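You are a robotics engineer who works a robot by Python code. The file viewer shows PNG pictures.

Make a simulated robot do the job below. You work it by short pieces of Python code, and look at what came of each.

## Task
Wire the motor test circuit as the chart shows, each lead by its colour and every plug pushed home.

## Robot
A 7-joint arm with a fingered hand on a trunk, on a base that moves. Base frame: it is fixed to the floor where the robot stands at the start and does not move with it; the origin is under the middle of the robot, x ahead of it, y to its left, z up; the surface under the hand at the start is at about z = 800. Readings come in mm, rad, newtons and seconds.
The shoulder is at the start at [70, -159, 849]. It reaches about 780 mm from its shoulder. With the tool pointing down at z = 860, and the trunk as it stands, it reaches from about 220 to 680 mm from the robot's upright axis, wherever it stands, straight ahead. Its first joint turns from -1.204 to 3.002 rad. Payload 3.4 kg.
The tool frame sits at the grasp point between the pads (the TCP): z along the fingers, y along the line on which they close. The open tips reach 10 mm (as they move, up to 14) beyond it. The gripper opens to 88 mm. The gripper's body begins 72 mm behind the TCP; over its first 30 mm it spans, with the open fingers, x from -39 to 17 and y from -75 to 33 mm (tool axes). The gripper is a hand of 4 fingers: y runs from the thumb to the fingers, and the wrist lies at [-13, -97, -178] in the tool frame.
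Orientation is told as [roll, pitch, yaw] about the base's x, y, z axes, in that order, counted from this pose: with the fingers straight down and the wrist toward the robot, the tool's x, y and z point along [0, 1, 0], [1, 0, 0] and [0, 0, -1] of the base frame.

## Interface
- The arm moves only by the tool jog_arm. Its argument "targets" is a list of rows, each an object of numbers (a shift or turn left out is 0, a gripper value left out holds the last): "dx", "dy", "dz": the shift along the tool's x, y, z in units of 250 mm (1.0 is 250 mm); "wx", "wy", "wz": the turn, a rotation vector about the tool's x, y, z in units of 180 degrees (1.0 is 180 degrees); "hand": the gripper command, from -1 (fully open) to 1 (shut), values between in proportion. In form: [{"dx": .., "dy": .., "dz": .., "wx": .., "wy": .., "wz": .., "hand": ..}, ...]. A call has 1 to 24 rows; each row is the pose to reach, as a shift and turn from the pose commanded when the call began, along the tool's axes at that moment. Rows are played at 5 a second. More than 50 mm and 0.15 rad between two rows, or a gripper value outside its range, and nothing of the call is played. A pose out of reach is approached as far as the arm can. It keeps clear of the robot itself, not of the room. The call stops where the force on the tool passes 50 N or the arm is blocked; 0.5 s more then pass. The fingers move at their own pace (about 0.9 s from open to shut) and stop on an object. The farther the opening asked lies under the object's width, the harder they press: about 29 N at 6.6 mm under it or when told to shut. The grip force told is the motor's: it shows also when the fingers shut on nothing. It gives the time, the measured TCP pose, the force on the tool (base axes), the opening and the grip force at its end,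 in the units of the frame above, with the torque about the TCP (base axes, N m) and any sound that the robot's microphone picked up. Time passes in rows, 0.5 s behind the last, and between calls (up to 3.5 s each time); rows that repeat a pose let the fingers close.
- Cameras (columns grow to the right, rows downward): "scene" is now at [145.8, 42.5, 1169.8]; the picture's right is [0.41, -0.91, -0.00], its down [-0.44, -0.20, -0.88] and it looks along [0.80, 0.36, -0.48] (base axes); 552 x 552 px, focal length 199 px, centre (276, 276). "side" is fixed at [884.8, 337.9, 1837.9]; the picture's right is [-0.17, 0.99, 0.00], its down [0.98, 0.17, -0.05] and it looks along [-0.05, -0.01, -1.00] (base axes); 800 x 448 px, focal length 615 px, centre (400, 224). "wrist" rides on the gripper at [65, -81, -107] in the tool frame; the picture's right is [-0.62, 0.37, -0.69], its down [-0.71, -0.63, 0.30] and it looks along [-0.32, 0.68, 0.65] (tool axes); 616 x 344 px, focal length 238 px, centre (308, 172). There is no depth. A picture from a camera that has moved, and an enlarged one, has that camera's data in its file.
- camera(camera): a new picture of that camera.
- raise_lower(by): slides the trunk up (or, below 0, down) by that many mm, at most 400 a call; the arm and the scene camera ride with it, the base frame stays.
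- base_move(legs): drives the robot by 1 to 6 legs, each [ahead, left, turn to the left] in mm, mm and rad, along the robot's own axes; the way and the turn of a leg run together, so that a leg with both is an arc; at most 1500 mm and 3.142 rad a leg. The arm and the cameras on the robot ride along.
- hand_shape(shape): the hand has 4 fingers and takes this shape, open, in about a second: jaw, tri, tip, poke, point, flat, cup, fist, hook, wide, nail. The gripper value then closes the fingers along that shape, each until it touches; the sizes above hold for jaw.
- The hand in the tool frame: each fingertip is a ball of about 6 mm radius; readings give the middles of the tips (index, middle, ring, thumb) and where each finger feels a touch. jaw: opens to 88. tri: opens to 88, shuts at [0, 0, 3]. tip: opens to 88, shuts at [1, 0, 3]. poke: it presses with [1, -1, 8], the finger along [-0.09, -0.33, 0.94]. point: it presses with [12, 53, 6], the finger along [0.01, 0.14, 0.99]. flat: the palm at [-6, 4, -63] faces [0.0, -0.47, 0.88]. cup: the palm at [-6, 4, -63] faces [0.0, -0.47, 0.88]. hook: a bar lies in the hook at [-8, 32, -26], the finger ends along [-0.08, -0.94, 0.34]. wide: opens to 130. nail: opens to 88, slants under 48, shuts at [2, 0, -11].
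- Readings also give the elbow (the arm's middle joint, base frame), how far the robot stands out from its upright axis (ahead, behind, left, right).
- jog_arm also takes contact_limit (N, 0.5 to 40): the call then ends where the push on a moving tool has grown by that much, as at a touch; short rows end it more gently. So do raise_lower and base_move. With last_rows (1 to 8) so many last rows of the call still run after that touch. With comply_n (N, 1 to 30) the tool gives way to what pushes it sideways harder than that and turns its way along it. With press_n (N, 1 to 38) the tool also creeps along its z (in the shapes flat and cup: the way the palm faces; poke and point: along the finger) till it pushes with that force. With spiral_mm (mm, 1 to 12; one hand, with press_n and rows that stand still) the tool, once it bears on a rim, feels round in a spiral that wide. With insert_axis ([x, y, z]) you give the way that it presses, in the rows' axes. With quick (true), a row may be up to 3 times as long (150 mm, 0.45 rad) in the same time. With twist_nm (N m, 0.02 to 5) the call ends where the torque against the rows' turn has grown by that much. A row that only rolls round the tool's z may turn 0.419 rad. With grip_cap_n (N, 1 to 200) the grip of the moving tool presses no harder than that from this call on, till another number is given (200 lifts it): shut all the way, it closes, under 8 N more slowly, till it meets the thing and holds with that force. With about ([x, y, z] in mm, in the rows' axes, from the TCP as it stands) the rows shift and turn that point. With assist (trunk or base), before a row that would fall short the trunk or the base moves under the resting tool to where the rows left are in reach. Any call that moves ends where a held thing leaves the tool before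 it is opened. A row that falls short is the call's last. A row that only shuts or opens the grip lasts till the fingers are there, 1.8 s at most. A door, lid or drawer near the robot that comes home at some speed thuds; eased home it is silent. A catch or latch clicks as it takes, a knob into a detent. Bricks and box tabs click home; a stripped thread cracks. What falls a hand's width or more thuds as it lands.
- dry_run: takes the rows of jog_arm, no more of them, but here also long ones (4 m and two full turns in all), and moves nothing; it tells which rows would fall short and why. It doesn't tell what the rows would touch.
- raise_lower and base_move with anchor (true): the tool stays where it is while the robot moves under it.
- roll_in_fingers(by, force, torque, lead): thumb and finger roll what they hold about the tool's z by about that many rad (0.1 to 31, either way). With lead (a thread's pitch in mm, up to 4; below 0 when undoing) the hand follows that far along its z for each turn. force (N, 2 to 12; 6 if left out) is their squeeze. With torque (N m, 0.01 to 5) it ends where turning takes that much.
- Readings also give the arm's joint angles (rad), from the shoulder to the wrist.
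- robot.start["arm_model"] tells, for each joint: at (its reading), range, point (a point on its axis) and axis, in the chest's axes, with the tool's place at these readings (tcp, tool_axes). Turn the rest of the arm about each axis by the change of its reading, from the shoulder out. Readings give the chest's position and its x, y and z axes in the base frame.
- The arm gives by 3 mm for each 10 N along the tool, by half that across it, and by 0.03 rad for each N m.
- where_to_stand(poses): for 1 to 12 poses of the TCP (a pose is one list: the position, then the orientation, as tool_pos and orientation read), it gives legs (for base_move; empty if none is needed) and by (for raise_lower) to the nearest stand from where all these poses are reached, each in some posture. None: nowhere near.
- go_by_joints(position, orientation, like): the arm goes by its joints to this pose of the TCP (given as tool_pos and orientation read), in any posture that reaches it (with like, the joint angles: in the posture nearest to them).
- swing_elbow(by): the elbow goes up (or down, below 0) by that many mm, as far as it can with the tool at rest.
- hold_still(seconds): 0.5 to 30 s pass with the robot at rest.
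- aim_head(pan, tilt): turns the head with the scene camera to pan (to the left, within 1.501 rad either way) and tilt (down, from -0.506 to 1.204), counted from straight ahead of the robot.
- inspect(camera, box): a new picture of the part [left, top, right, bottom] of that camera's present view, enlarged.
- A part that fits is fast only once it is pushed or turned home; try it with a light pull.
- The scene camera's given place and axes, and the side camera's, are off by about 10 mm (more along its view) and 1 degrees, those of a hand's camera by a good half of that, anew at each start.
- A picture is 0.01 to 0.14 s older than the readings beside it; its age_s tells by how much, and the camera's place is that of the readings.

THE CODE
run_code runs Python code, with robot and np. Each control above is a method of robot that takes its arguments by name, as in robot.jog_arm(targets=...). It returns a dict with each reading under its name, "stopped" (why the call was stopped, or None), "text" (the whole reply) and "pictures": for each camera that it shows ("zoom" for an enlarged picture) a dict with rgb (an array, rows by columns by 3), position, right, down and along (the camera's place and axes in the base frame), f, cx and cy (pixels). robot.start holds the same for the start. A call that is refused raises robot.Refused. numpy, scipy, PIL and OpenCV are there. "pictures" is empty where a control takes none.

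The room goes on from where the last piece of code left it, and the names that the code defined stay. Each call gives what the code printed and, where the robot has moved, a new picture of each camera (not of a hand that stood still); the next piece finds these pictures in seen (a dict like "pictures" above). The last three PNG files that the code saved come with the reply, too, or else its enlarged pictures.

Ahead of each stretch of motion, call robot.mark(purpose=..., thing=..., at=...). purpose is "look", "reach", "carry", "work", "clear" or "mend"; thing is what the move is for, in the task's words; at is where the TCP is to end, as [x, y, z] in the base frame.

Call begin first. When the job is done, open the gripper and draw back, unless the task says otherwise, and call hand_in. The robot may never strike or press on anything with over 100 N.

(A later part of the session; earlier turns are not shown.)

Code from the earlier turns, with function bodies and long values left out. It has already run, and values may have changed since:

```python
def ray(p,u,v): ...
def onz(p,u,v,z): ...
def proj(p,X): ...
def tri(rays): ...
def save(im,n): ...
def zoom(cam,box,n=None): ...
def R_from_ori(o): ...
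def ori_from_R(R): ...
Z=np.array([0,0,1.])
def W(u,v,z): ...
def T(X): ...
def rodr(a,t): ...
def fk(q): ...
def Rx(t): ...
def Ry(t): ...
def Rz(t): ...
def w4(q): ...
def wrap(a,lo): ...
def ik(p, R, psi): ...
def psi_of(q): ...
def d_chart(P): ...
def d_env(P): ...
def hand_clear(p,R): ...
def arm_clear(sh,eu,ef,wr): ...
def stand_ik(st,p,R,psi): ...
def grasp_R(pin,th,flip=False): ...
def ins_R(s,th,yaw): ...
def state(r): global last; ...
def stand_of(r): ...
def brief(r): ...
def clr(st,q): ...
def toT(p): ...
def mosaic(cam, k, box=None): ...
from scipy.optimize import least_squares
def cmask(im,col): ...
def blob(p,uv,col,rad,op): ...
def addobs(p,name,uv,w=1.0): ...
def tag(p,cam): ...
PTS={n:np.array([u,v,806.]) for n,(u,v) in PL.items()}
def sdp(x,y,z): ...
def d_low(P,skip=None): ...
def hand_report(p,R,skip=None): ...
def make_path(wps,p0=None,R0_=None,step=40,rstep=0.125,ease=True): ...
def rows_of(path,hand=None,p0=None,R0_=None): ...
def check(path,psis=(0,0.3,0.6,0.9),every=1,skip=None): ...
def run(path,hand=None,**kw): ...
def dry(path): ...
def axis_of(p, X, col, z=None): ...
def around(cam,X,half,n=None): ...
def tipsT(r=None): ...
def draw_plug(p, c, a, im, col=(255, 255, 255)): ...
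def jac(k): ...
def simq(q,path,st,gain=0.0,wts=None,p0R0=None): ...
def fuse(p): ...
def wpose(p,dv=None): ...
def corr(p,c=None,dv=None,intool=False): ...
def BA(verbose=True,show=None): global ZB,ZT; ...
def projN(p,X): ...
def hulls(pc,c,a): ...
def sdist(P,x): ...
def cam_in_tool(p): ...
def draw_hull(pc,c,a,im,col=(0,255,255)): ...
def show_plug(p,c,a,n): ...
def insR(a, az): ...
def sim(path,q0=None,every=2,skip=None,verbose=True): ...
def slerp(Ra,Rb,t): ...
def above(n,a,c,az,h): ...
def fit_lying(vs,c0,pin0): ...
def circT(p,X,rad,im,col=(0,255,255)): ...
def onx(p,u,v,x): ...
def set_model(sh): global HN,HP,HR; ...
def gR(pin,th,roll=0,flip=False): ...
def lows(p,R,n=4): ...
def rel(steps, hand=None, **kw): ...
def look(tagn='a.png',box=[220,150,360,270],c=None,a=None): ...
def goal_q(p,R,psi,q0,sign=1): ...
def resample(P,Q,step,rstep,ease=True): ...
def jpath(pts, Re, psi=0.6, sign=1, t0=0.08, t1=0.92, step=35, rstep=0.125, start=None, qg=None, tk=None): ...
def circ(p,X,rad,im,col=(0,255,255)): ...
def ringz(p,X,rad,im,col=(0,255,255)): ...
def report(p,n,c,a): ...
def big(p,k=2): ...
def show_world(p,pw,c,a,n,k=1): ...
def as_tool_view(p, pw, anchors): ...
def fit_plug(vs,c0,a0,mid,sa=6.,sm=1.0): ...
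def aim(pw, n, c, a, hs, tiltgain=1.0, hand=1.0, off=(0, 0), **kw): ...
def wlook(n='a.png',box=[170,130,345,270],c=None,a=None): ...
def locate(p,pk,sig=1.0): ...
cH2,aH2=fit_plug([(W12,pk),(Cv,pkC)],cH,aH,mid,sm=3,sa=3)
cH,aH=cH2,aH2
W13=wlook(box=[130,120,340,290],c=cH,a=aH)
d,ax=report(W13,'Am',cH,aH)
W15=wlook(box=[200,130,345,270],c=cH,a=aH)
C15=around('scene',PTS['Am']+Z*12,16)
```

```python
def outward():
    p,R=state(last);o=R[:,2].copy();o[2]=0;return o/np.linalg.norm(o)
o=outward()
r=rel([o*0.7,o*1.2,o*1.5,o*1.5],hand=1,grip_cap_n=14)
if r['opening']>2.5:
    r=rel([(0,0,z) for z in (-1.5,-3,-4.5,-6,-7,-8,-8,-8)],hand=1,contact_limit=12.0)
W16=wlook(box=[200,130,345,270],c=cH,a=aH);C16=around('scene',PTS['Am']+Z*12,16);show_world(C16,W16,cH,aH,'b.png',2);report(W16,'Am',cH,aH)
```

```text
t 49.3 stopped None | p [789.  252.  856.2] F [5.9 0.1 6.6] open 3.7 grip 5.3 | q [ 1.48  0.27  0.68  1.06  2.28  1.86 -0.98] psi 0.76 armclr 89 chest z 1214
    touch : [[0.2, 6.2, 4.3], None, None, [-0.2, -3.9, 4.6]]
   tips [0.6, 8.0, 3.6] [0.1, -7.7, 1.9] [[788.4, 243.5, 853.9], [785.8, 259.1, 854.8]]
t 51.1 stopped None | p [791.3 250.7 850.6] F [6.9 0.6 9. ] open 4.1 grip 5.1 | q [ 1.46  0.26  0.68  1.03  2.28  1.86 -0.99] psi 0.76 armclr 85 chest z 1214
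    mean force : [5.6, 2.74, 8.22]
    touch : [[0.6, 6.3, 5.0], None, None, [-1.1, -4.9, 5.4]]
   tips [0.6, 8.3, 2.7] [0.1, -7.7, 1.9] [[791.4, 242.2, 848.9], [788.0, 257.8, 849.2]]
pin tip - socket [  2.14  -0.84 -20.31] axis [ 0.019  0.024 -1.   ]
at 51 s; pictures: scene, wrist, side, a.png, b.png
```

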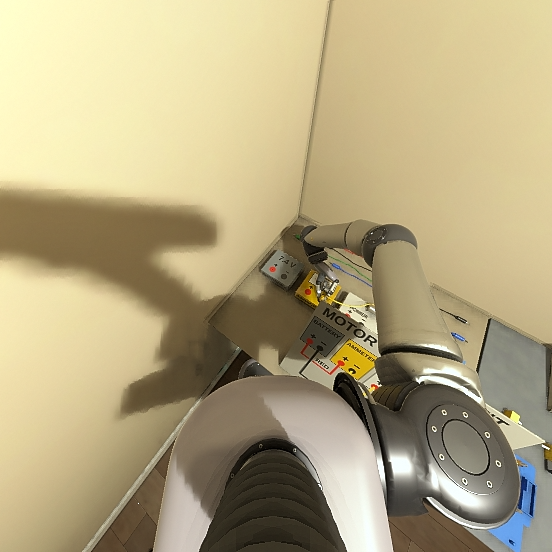

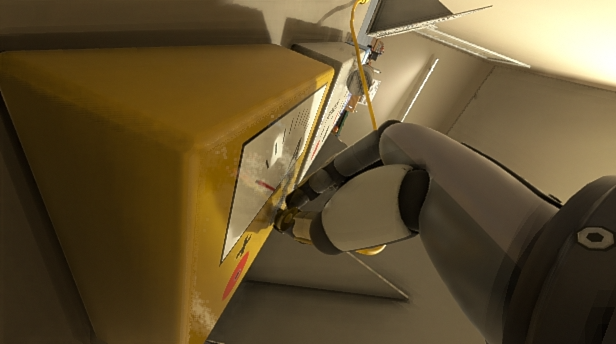

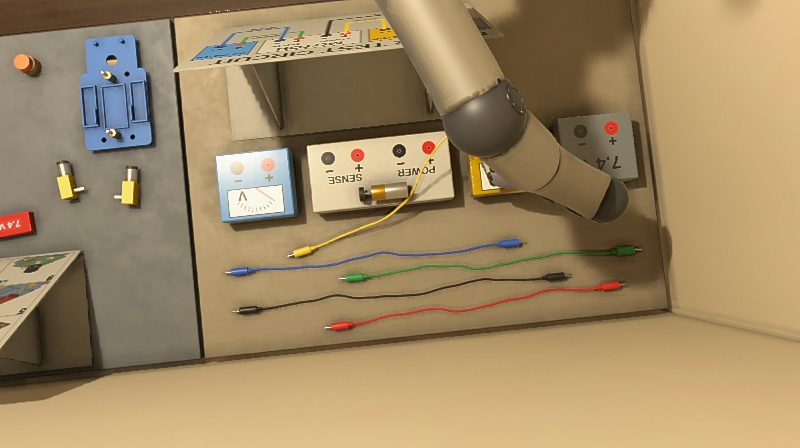

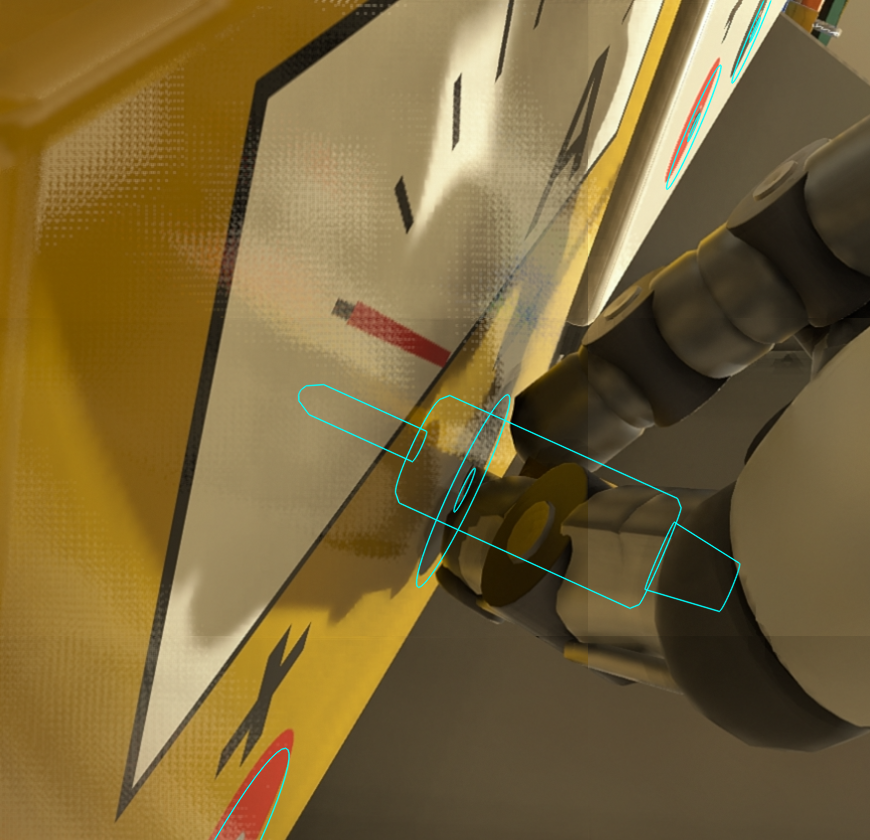

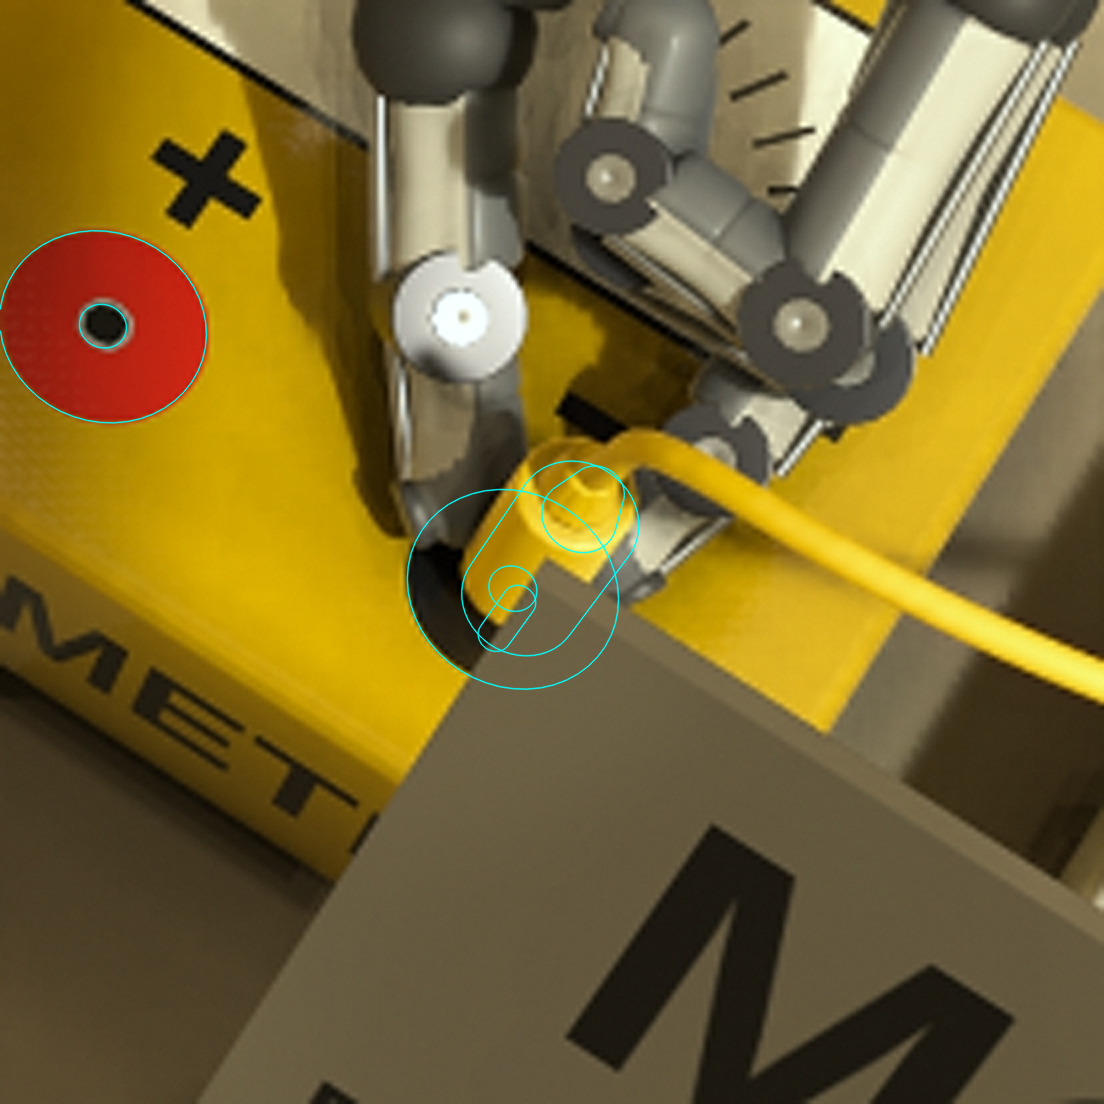

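```python
MID=np.array([0.4,-0.3,3.0]);pt,Rt=wpose(W13)
cmd=pt+[0.16,-0.55,0]+o*1.5;cmd[2]=846.5
tgt=np.r_[PTS['Am'][:2],881.5]-Rt@MID;dl=tgt-cmd;print(dl,o)
r=rel([(0,0,3.5),(0,0,5),dl*[.5,.5,.35],dl*[1,1,.65],dl*[1,1,.9],dl],hand=0.55)
W17=wlook(box=[170,130,345,270]);C17=around('scene',PTS['Am']+Z*25,16)
ch=PTS['Am']+Z*(5.5+14)
p=big(C17,2);im=p['rgb'].copy();draw_hull(corr(p),ch,-Z,im);save(im,'b.png')
im=W17['rgb'].copy();draw_hull(corr(W17),ch,-Z,im);ringz(W17,PTS['Am'],11,im);save(im,'a.png')
```

```text
[-1.9222341  -2.02744515 37.0250358 ] [-0.96672718 -0.2558096   0.        ]
t 52.8 stopped None | p [784.2 250.3 884. ] F [-0.7 -0.7  0.6] open 19.1 grip 0.1 | q [ 1.57  0.32  0.69  1.19  2.3   1.87 -0.93] psi 0.78 armclr 100 chest z 1214
   tips [0.0, 16.1, 4.2] [0.3, -16.9, 3.2] [[784.7, 233.8, 882.2], [777.9, 266.1, 881.4]]
at 53 s; pictures: scene, wrist, side, b.png, a.png
```

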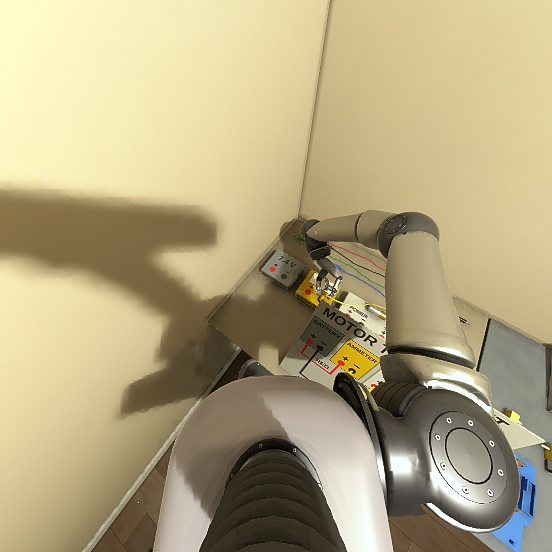

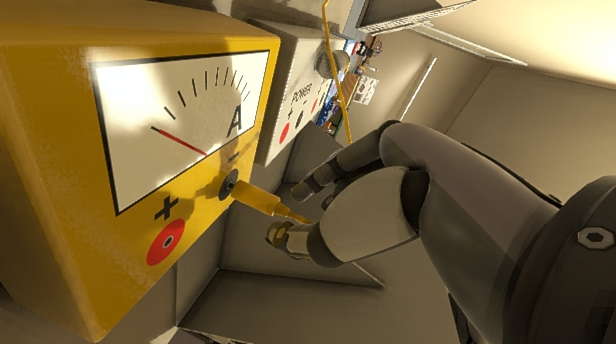

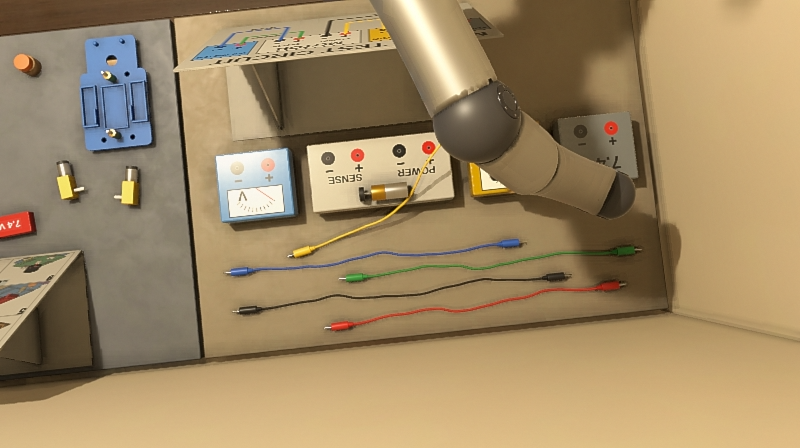

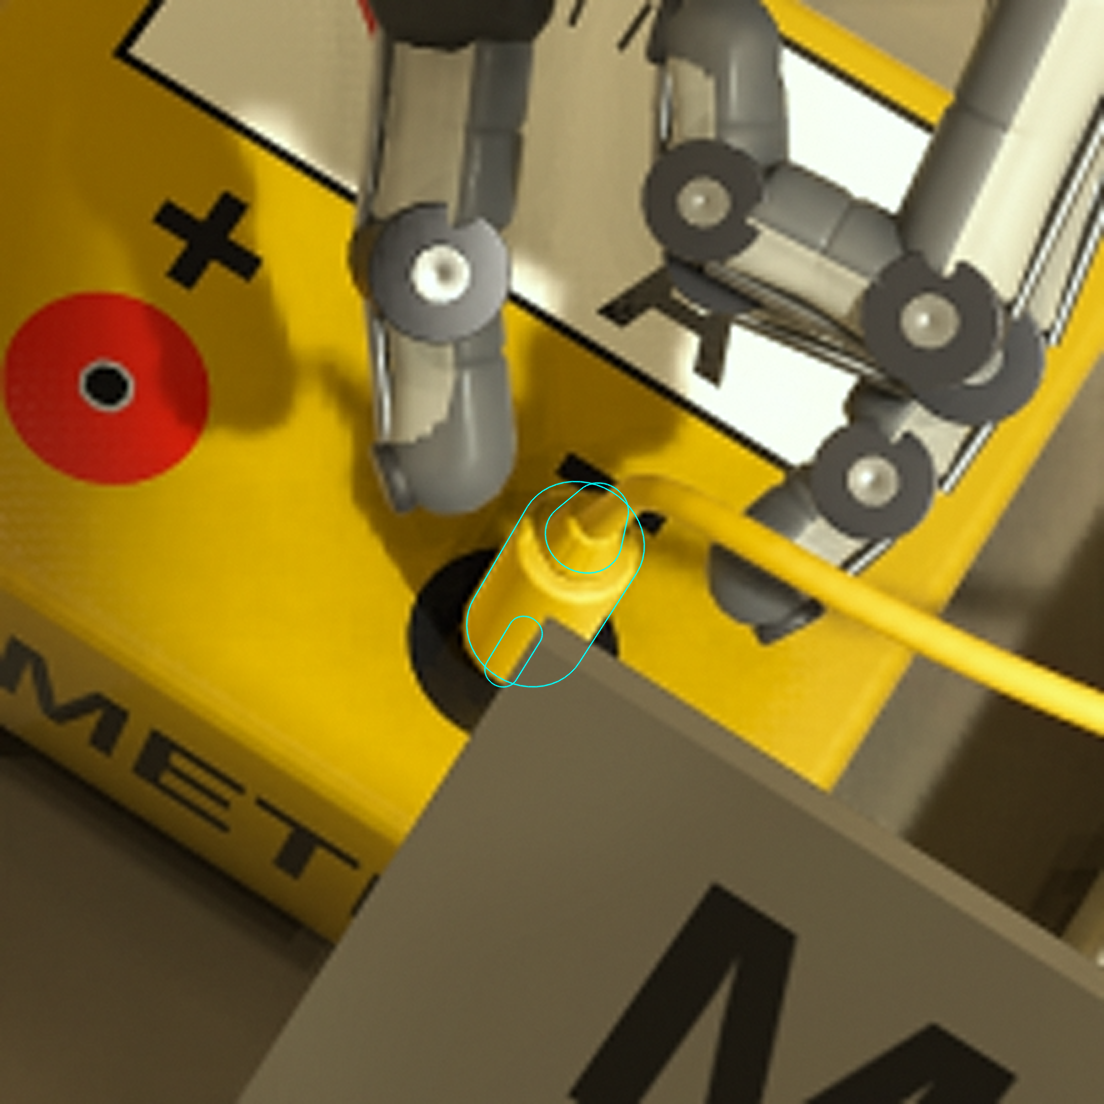

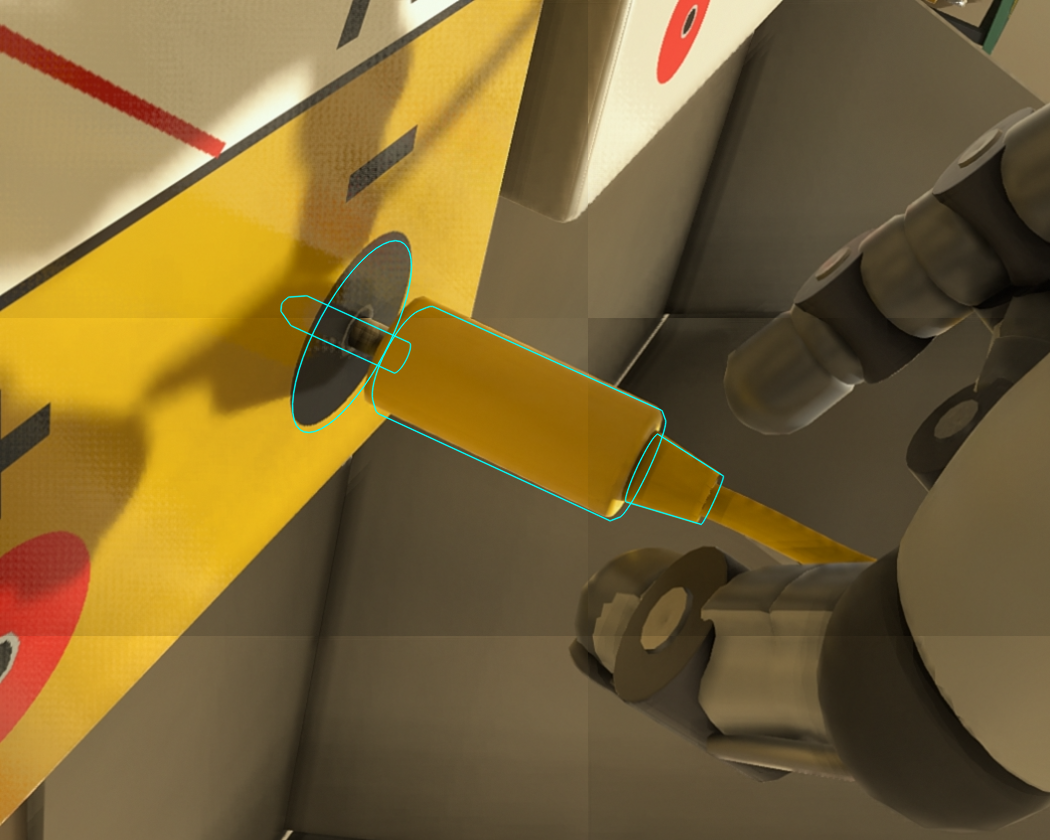

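```python
r=rel([(0,0,0),(0,0,0),(0,0,0)],hand=1,grip_cap_n=8)
W18=wlook('c.png',box=[200,150,345,270])
r=rel([(0,0,-z) for z in (2,4,6,8,10,12,14,16,17,17)],hand=1,contact_limit=18.0)
W19=wlook(box=[200,150,345,270]);C19=around('scene',PTS['Am']+Z*20,16)
ch=PTS['Am']+Z*14.3
p=big(C19,2);im=p['rgb'].copy();draw_hull(corr(p),ch,-Z,im);save(im,'b.png')
im=W19['rgb'].copy();draw_hull(corr(W19),ch,-Z,im);ringz(W19,PTS['Am'],11,im);save(im,'a.png')
```

```text
t 54.8 stopped None | p [787.3 249.5 885.1] F [ 4.5 -0.5  0.3] open 0.0 grip 7.7 | q [ 1.57  0.32  0.69  1.19  2.3   1.87 -0.93] psi 0.78 armclr 100 chest z 1214
    mean force : [1.4, 0.24, 0.87]
   tips [3.2, -1.8, 2.7] [-4.4, -3.7, 1.0] [[786.5, 251.1, 880.9], [783.2, 252.5, 888.0]]
t 57.9 stopped stopped in row 5: the force on the tool changed by as much as was asked; the commanded pose now lies on the row's line, as far along as the tool got | p [789.6 250.3 883.6] F [3.3 0.3 0.6] open 0.0 grip 5.3 | q [ 1.57  0.32  0.69  1.17  2.29  1.87 -0.94] psi 0.78 armclr 99 chest z 1214
    stopped in row 5 : the force on the tool changed by as much as was asked; the commanded pose now lies on the row's line, as far along as the tool got
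   tips [3.7, -0.6, 2.1] [-5.5, -1.9, 1.8] [[789.8, 250.8, 879.3], [784.7, 251.2, 887.1]]
at 58 s; pictures: scene, wrist, side, c.png, b.png, a.png
```

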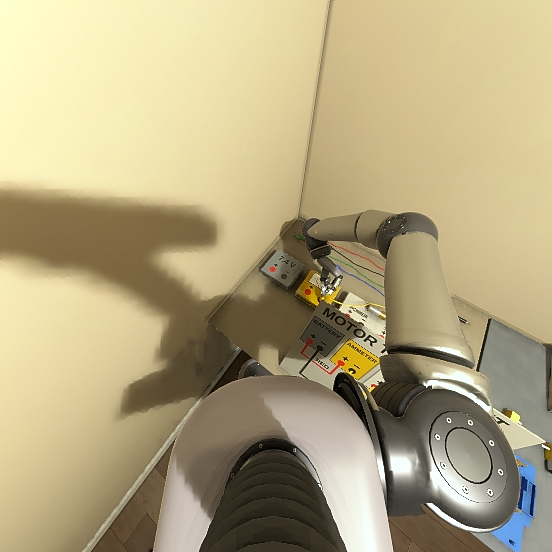

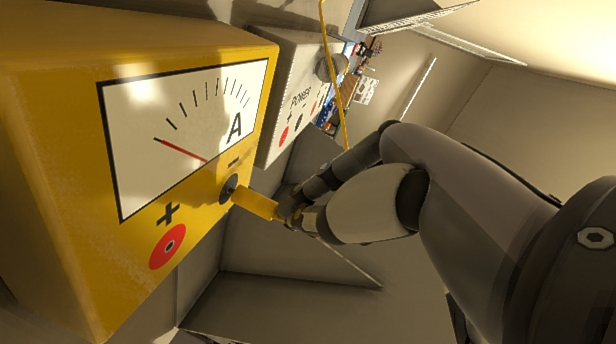

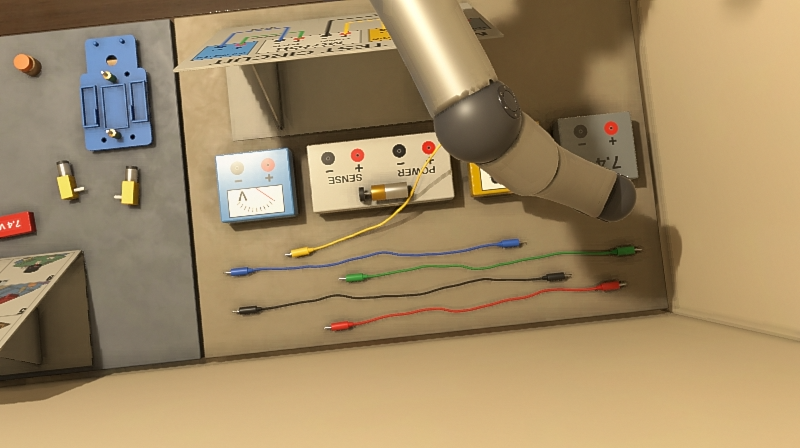

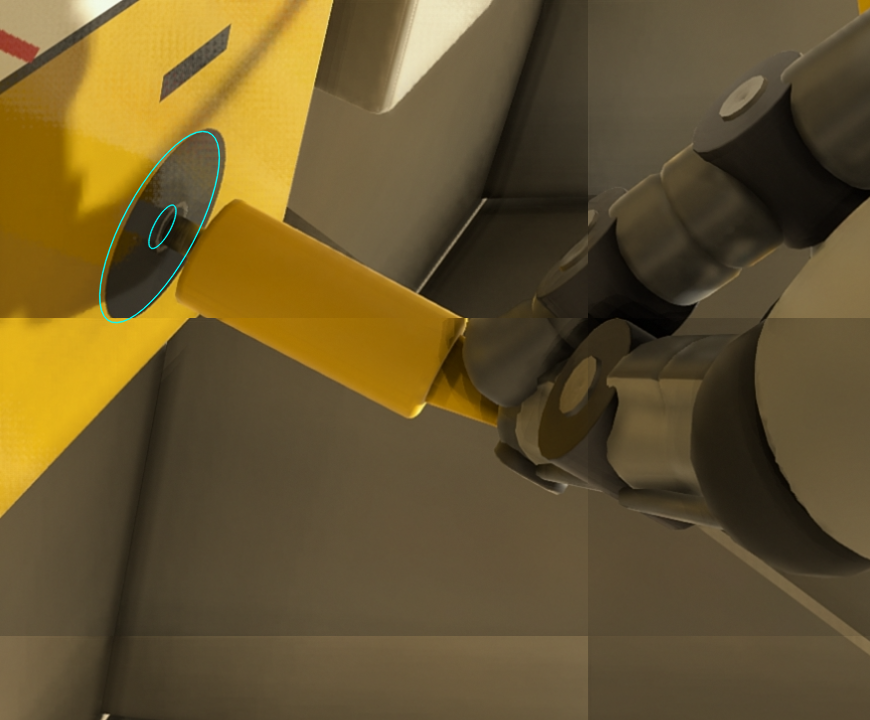

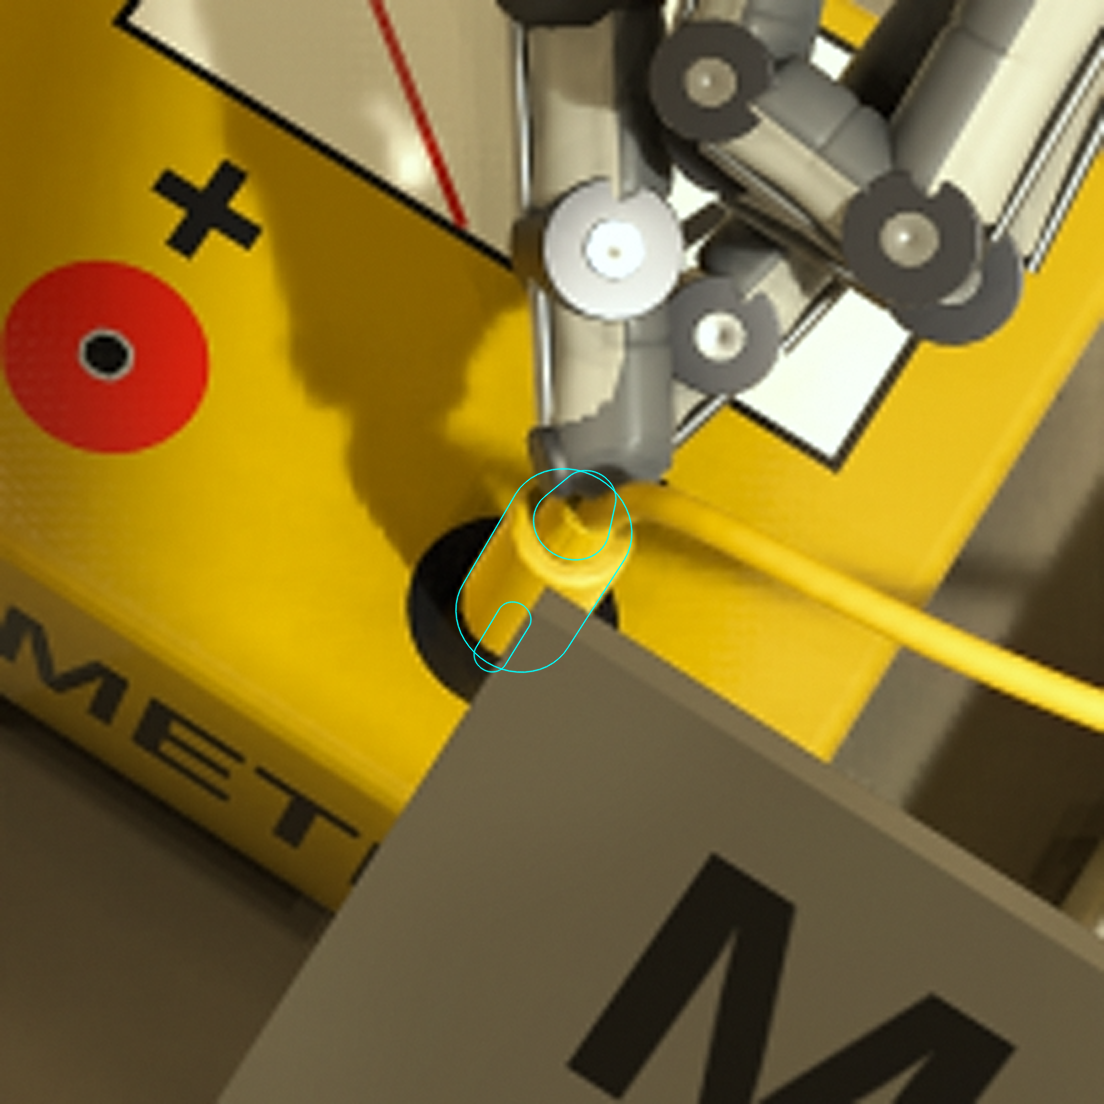

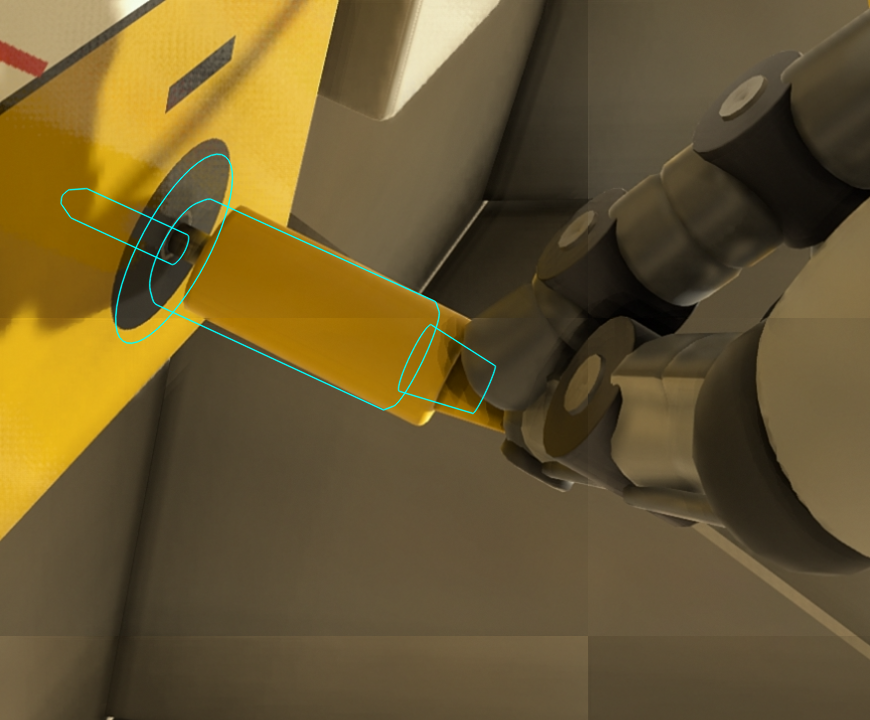

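```python
p,R=state(last)
r=rel([(0,0,0.5),(0,0,1.0),(0,0,1.0)],hand=0.62)
W20=wlook(box=[130,120,345,290]);print(W20['tp'],R@MID)
```

```text
t 59.6 stopped None | p [787.8 249.7 883.9] F [-0.1  0.1 -0.3] open 15.2 grip 0.0 | q [ 1.57  0.32  0.69  1.17  2.29  1.87 -0.94] psi 0.78 armclr 99 chest z 1214
   tips [0.2, 13.8, 4.3] [0.1, -16.4, 3.1] [[787.7, 235.4, 881.8], [781.6, 265.0, 881.5]]
[788.34016301 249.922263   883.7131517 ] [-2.24863654 -0.29910597 -2.02587496]
at 60 s; pictures: scene, wrist, side, a.png
```

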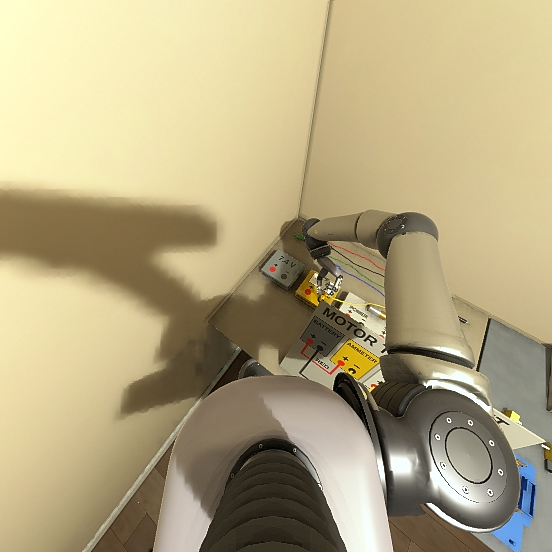

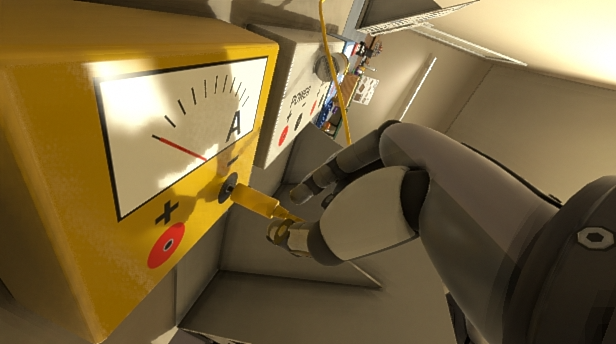

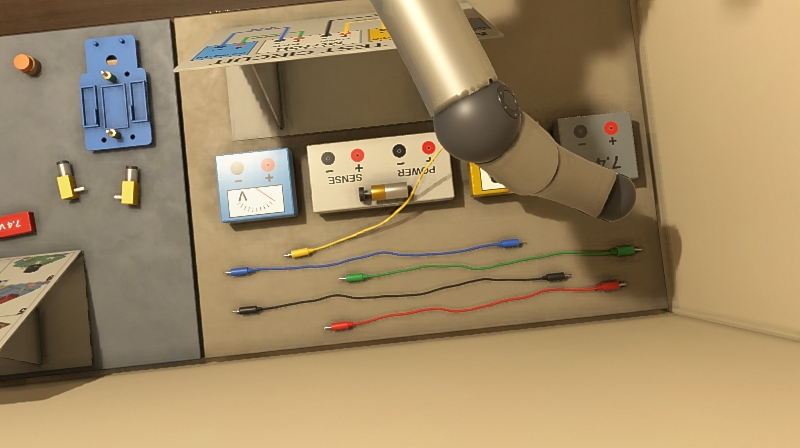

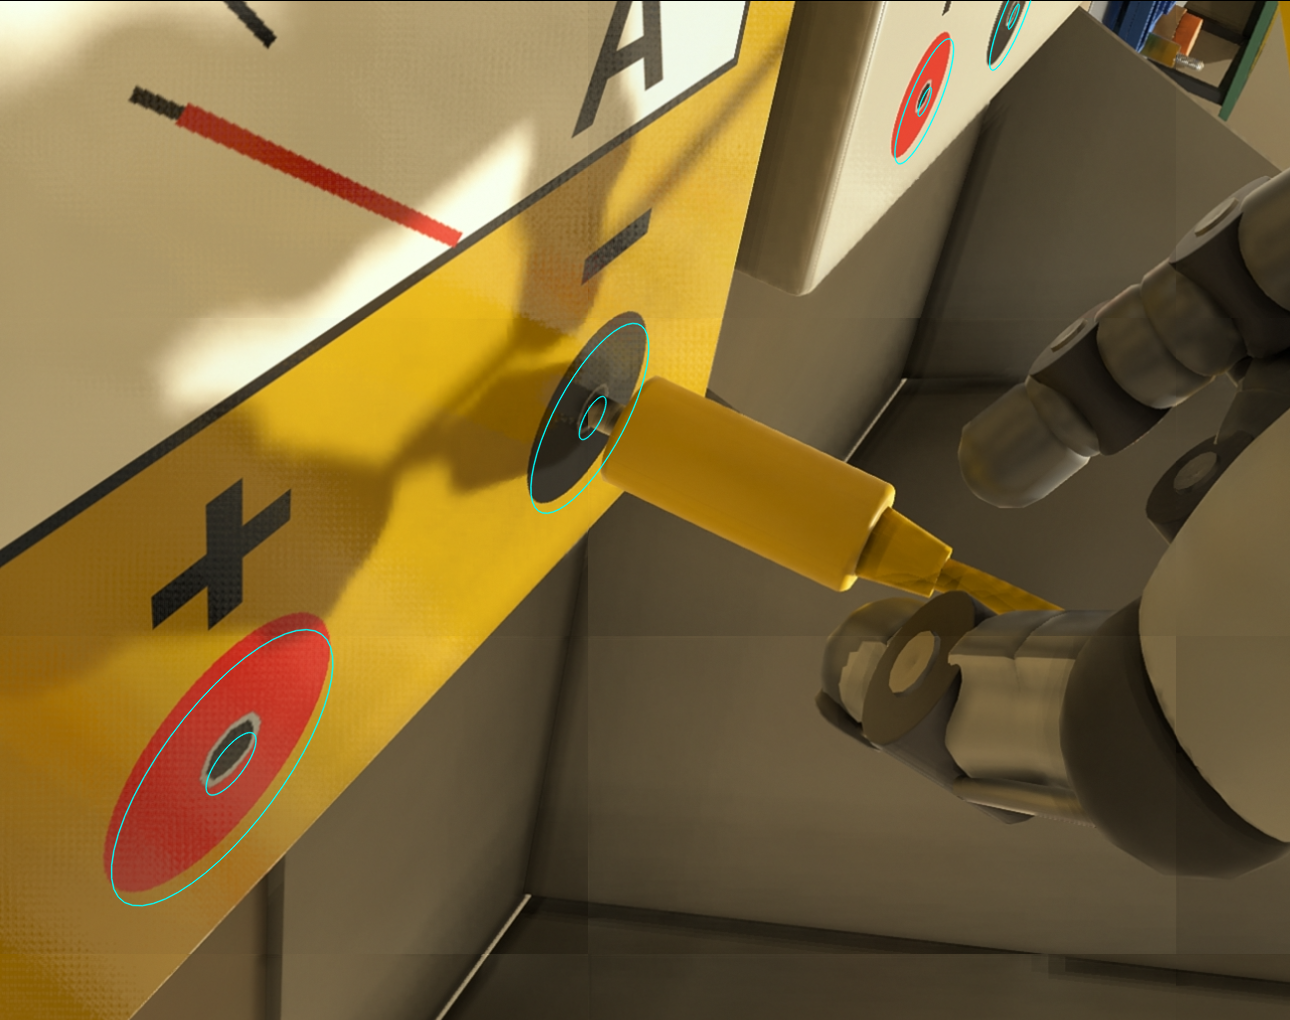

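```python
BL=28.5
locate(W20,dict(Ap=(231,749),Am=(593,407),Pp=(922,93),Pm=(1011,12)))
def fit_in(vs,n,g0=3):
    cs=[corr(v[0]) for v in vs]
    def un(x): a=np.array([x[1],x[2],-1.]);a/=np.linalg.norm(a);return PTS[n]-a*(x[0]+BL/2),a
    def res(x):
        c,a=un(x);o=[x[1]/0.05,x[2]/0.05]
        for (p,pk),pc in zip(vs,cs):
            H=hulls(pc,c,a)
            for k,L in pk.items(): o+=[sdist(H[k],np.array(u,float))/2. for u in L]
        return np.array(o)
    s=least_squares(res,[g0,0,0],x_scale=[1,.05,.05],loss='soft_l1');c,a=un(s.x)
    print(n,'gap %.2f'%s.x[0],'axis',a.round(3),'rms %.2f'%np.sqrt((s.fun**2).mean()));return c,a,s.x[0]
C20=around('scene',PTS['Am']+Z*25,16)
pk=dict(b=[(670,380),(760,424),(880,479),(615,486),(720,536),(830,586),(628,397),(607,440),(602,468),(893,497),(853,584)])
c,a,g=fit_in([(W20,pk)],'Am')
pt,Rt=wpose(W20);top=c-a*(BL/2+5.5);print('neck',top,'tips mid',pt+Rt@MID)
im=W20['rgb'].copy();draw_hull(corr(W20),c,a,im);save(im[250:750,450:1150],'a.png')
p=big(C20,2);im=p['rgb'].copy();draw_hull(corr(p),c,a,im)
for i in (0,3): circ(p,pt+Rt@W20['tips'][i],5.5,im,(255,0,255))
ringz(p,PTS['Am'],11,im);save(im,'b.png')
```

```text
view fix [-0.11  0.01  0.03] [-0.81  0.64  0.6 ] res [ 0.3 -0.3 -1.3  0.2  0.9  1.8  0.7 -1.4]
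Am gap 4.56 axis [ 0.026  0.005 -1.   ] rms 0.55
neck [780.86606104 249.53525738 879.43565327] tips mid [785.28570219 250.26122176 882.28825932]
at 60 s; pictures: a.png, b.png
```

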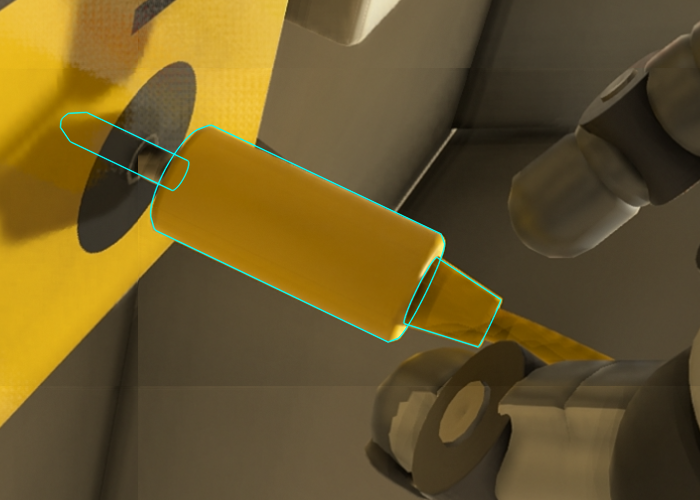

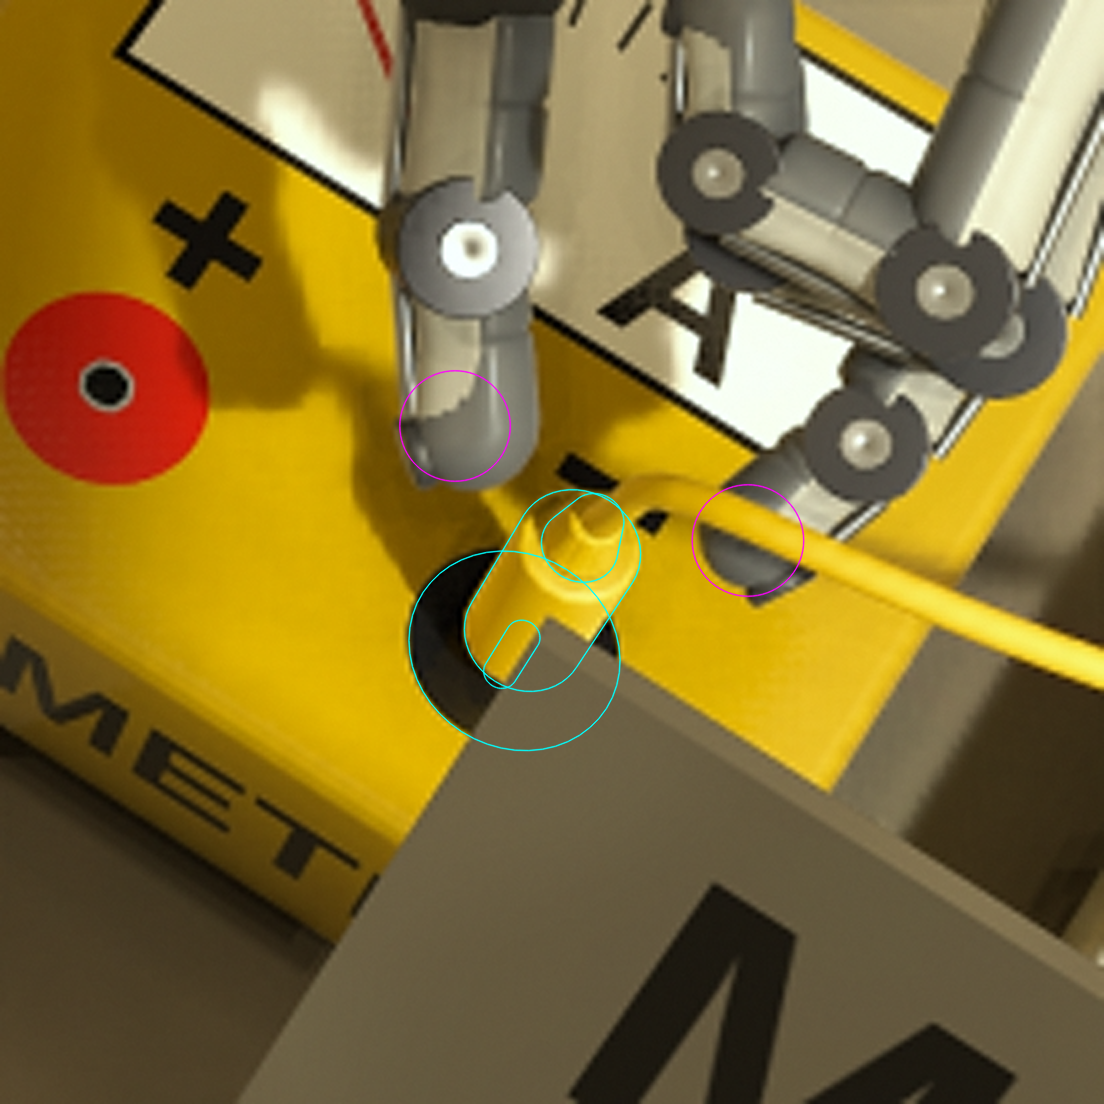

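```python
dl=top-(pt+Rt@MID);dl[2]=0;dl+=outward()*0.7
r=rel([dl*0.6,dl,dl,dl,dl],hand=[0.62,0.7,0.89,0.89,0.89],grip_cap_n=200)
W21=wlook('c.png',box=[200,150,345,270])
if np.linalg.norm(r['wrist_force'])<2.5:
    r=rel([(0,0,-z) for z in (2,4,6,8,10,12,12,12)],contact_limit=20.0)
W22=wlook(box=[200,150,345,270]);C22=around('scene',PTS['Am']+Z*20,16)
ch=PTS['Am']+Z*14.3
p=big(C22,2);im=p['rgb'].copy();draw_hull(corr(p),ch,-Z,im);save(im,'b.png')
```

```text
t 61.8 stopped None | p [784.2 247.9 885.4] F [-0.1  0.3  1.7] open 4.4 grip 5.4 | q [ 1.58  0.33  0.69  1.2   2.3   1.86 -0.92] psi 0.79 armclr 100 chest z 1214
    mean force : [-0.11, 0.26, 2.56]
    touch : [[2.1, 1.5, 2.7], None, None, [2.6, -3.2, 2.4]]
   tips [0.9, 6.0, 3.0] [-0.3, -6.6, 1.7] [[783.7, 241.6, 883.2], [781.1, 254.0, 884.5]]
t 63.6 stopped None | p [782.7 249.3 874.5] F [1.8 0.9 7.2] open 3.4 grip 0.8 | q [ 1.55  0.31  0.69  1.17  2.29  1.86 -0.93] psi 0.78 armclr 98 chest z 1215
    mean force : [0.76, 0.85, 6.96]
    touch : [[1.5, 5.0, 3.5], None, None, [-0.6, -6.0, 3.3]]
   tips [0.7, 9.8, 3.9] [-3.5, -9.3, 1.6] [[782.2, 239.0, 872.1], [777.3, 257.6, 876.2]]
at 64 s; pictures: scene, wrist, side, c.png, a.png, b.png
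```

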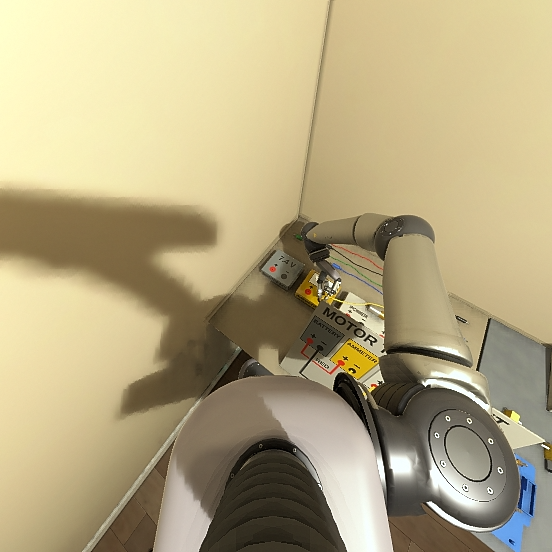

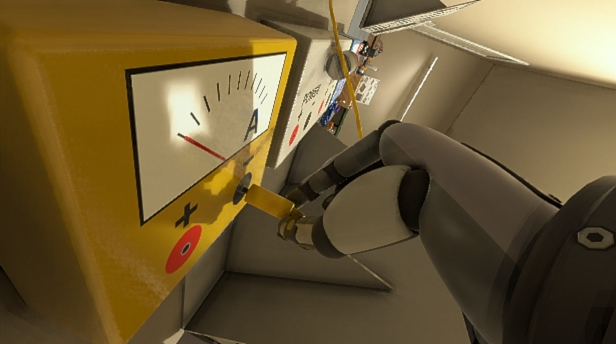

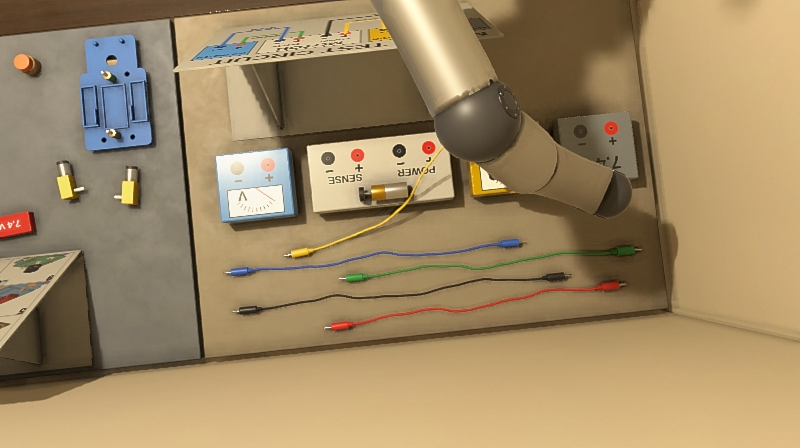

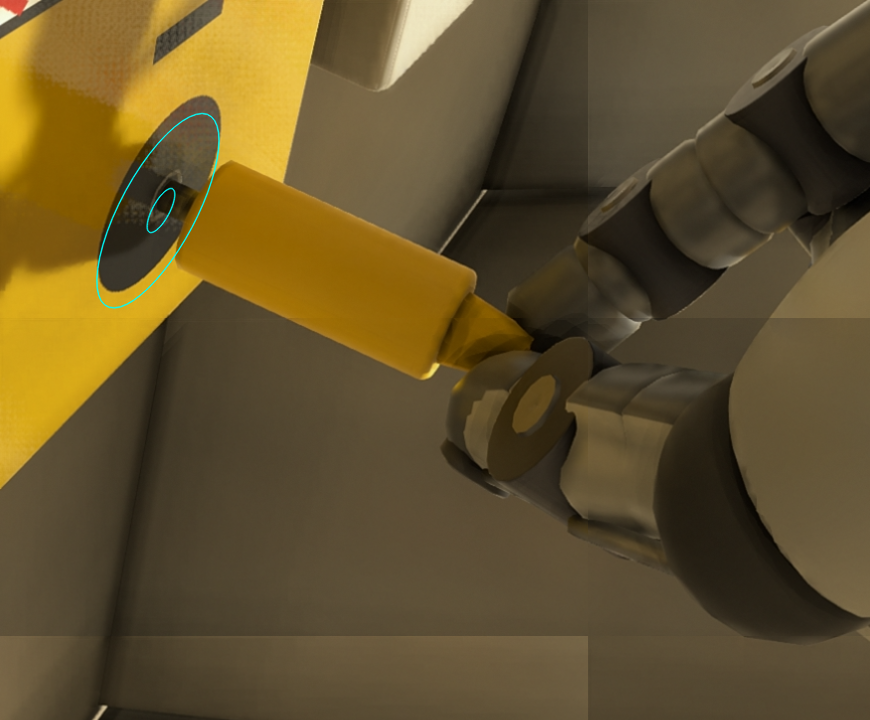

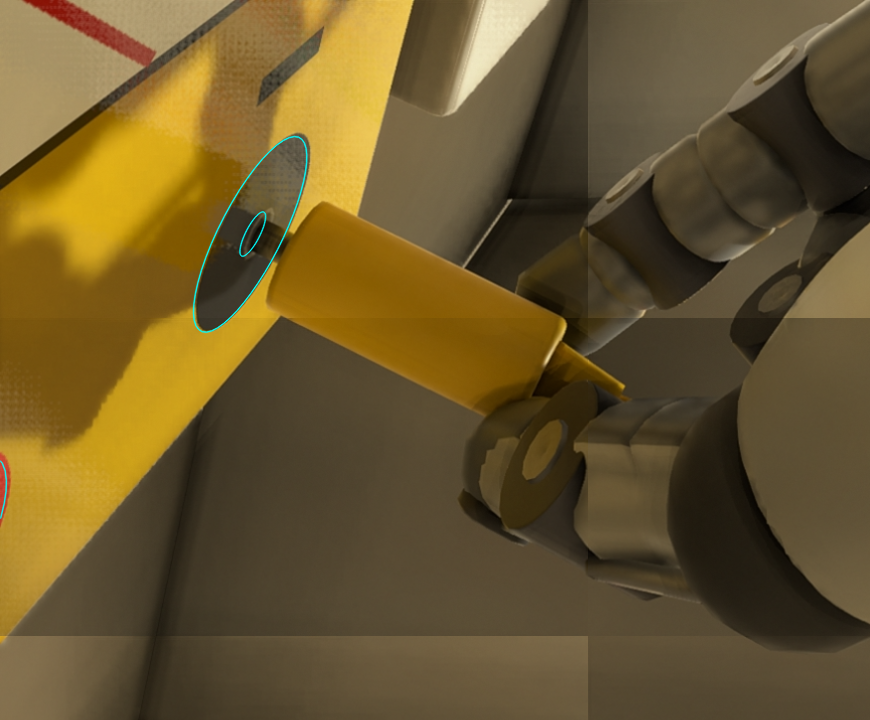

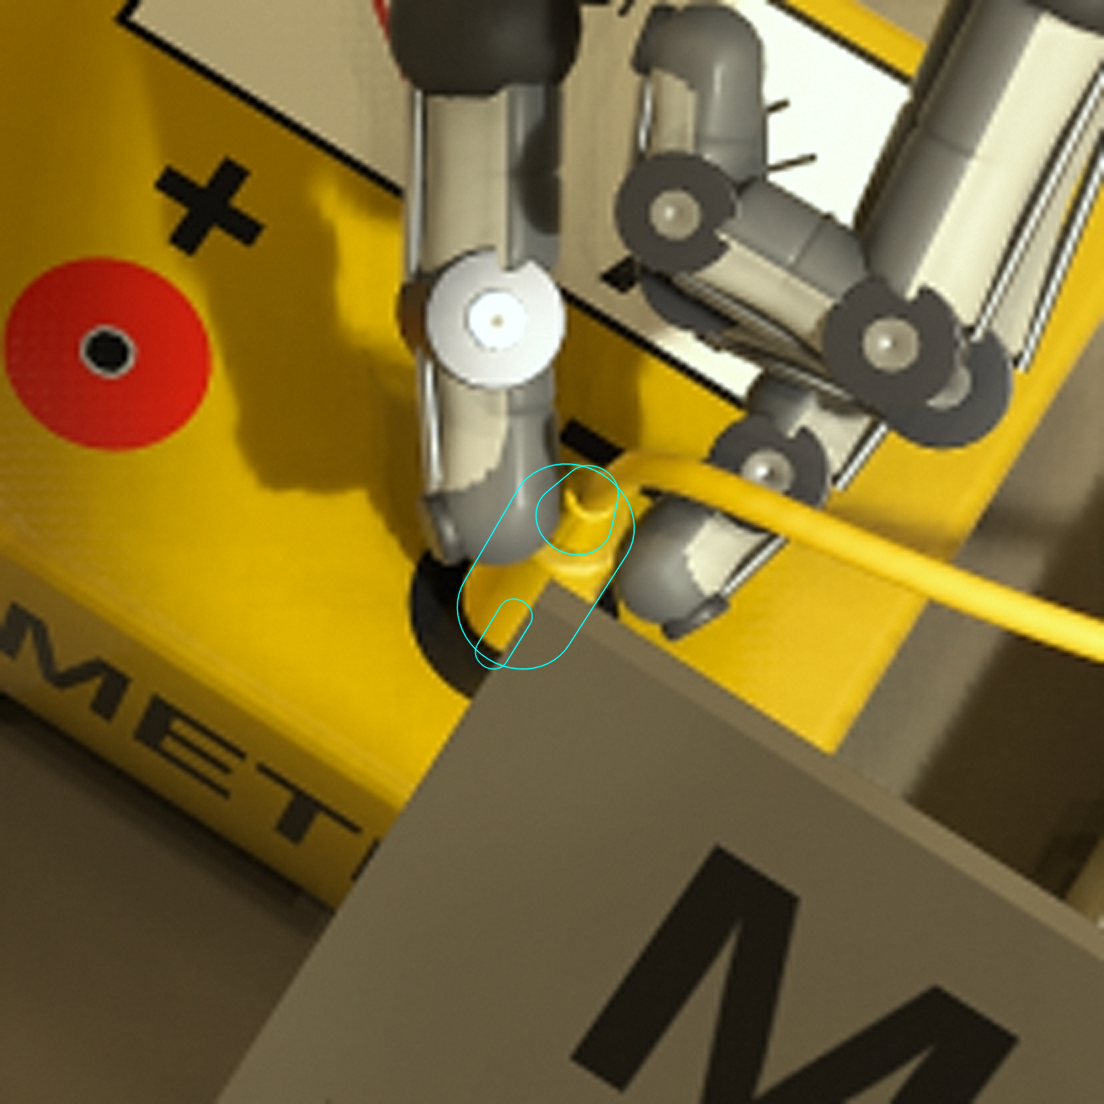

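```python
r=rel([(0,0,0),(0,0,-1),(0,0,-2.5),(0,0,-2.5)],hand=[0.68]*4)
W23=wlook('c.png',box=[130,120,345,290])
```

```text
t 66.8 stopped None | p [782.3 249.7 869.8] F [ 0.4 -0.4 -0.2] open 15.1 grip 0.1 | q [ 1.53  0.31  0.69  1.16  2.29  1.85 -0.93] psi 0.78 armclr 95 chest z 1214
   tips [-0.7, 12.7, 3.4] [0.0, -13.6, 2.8] [[782.2, 236.6, 868.9], [776.9, 262.3, 867.8]]
at 67 s; pictures: scene, wrist, side, c.png
```

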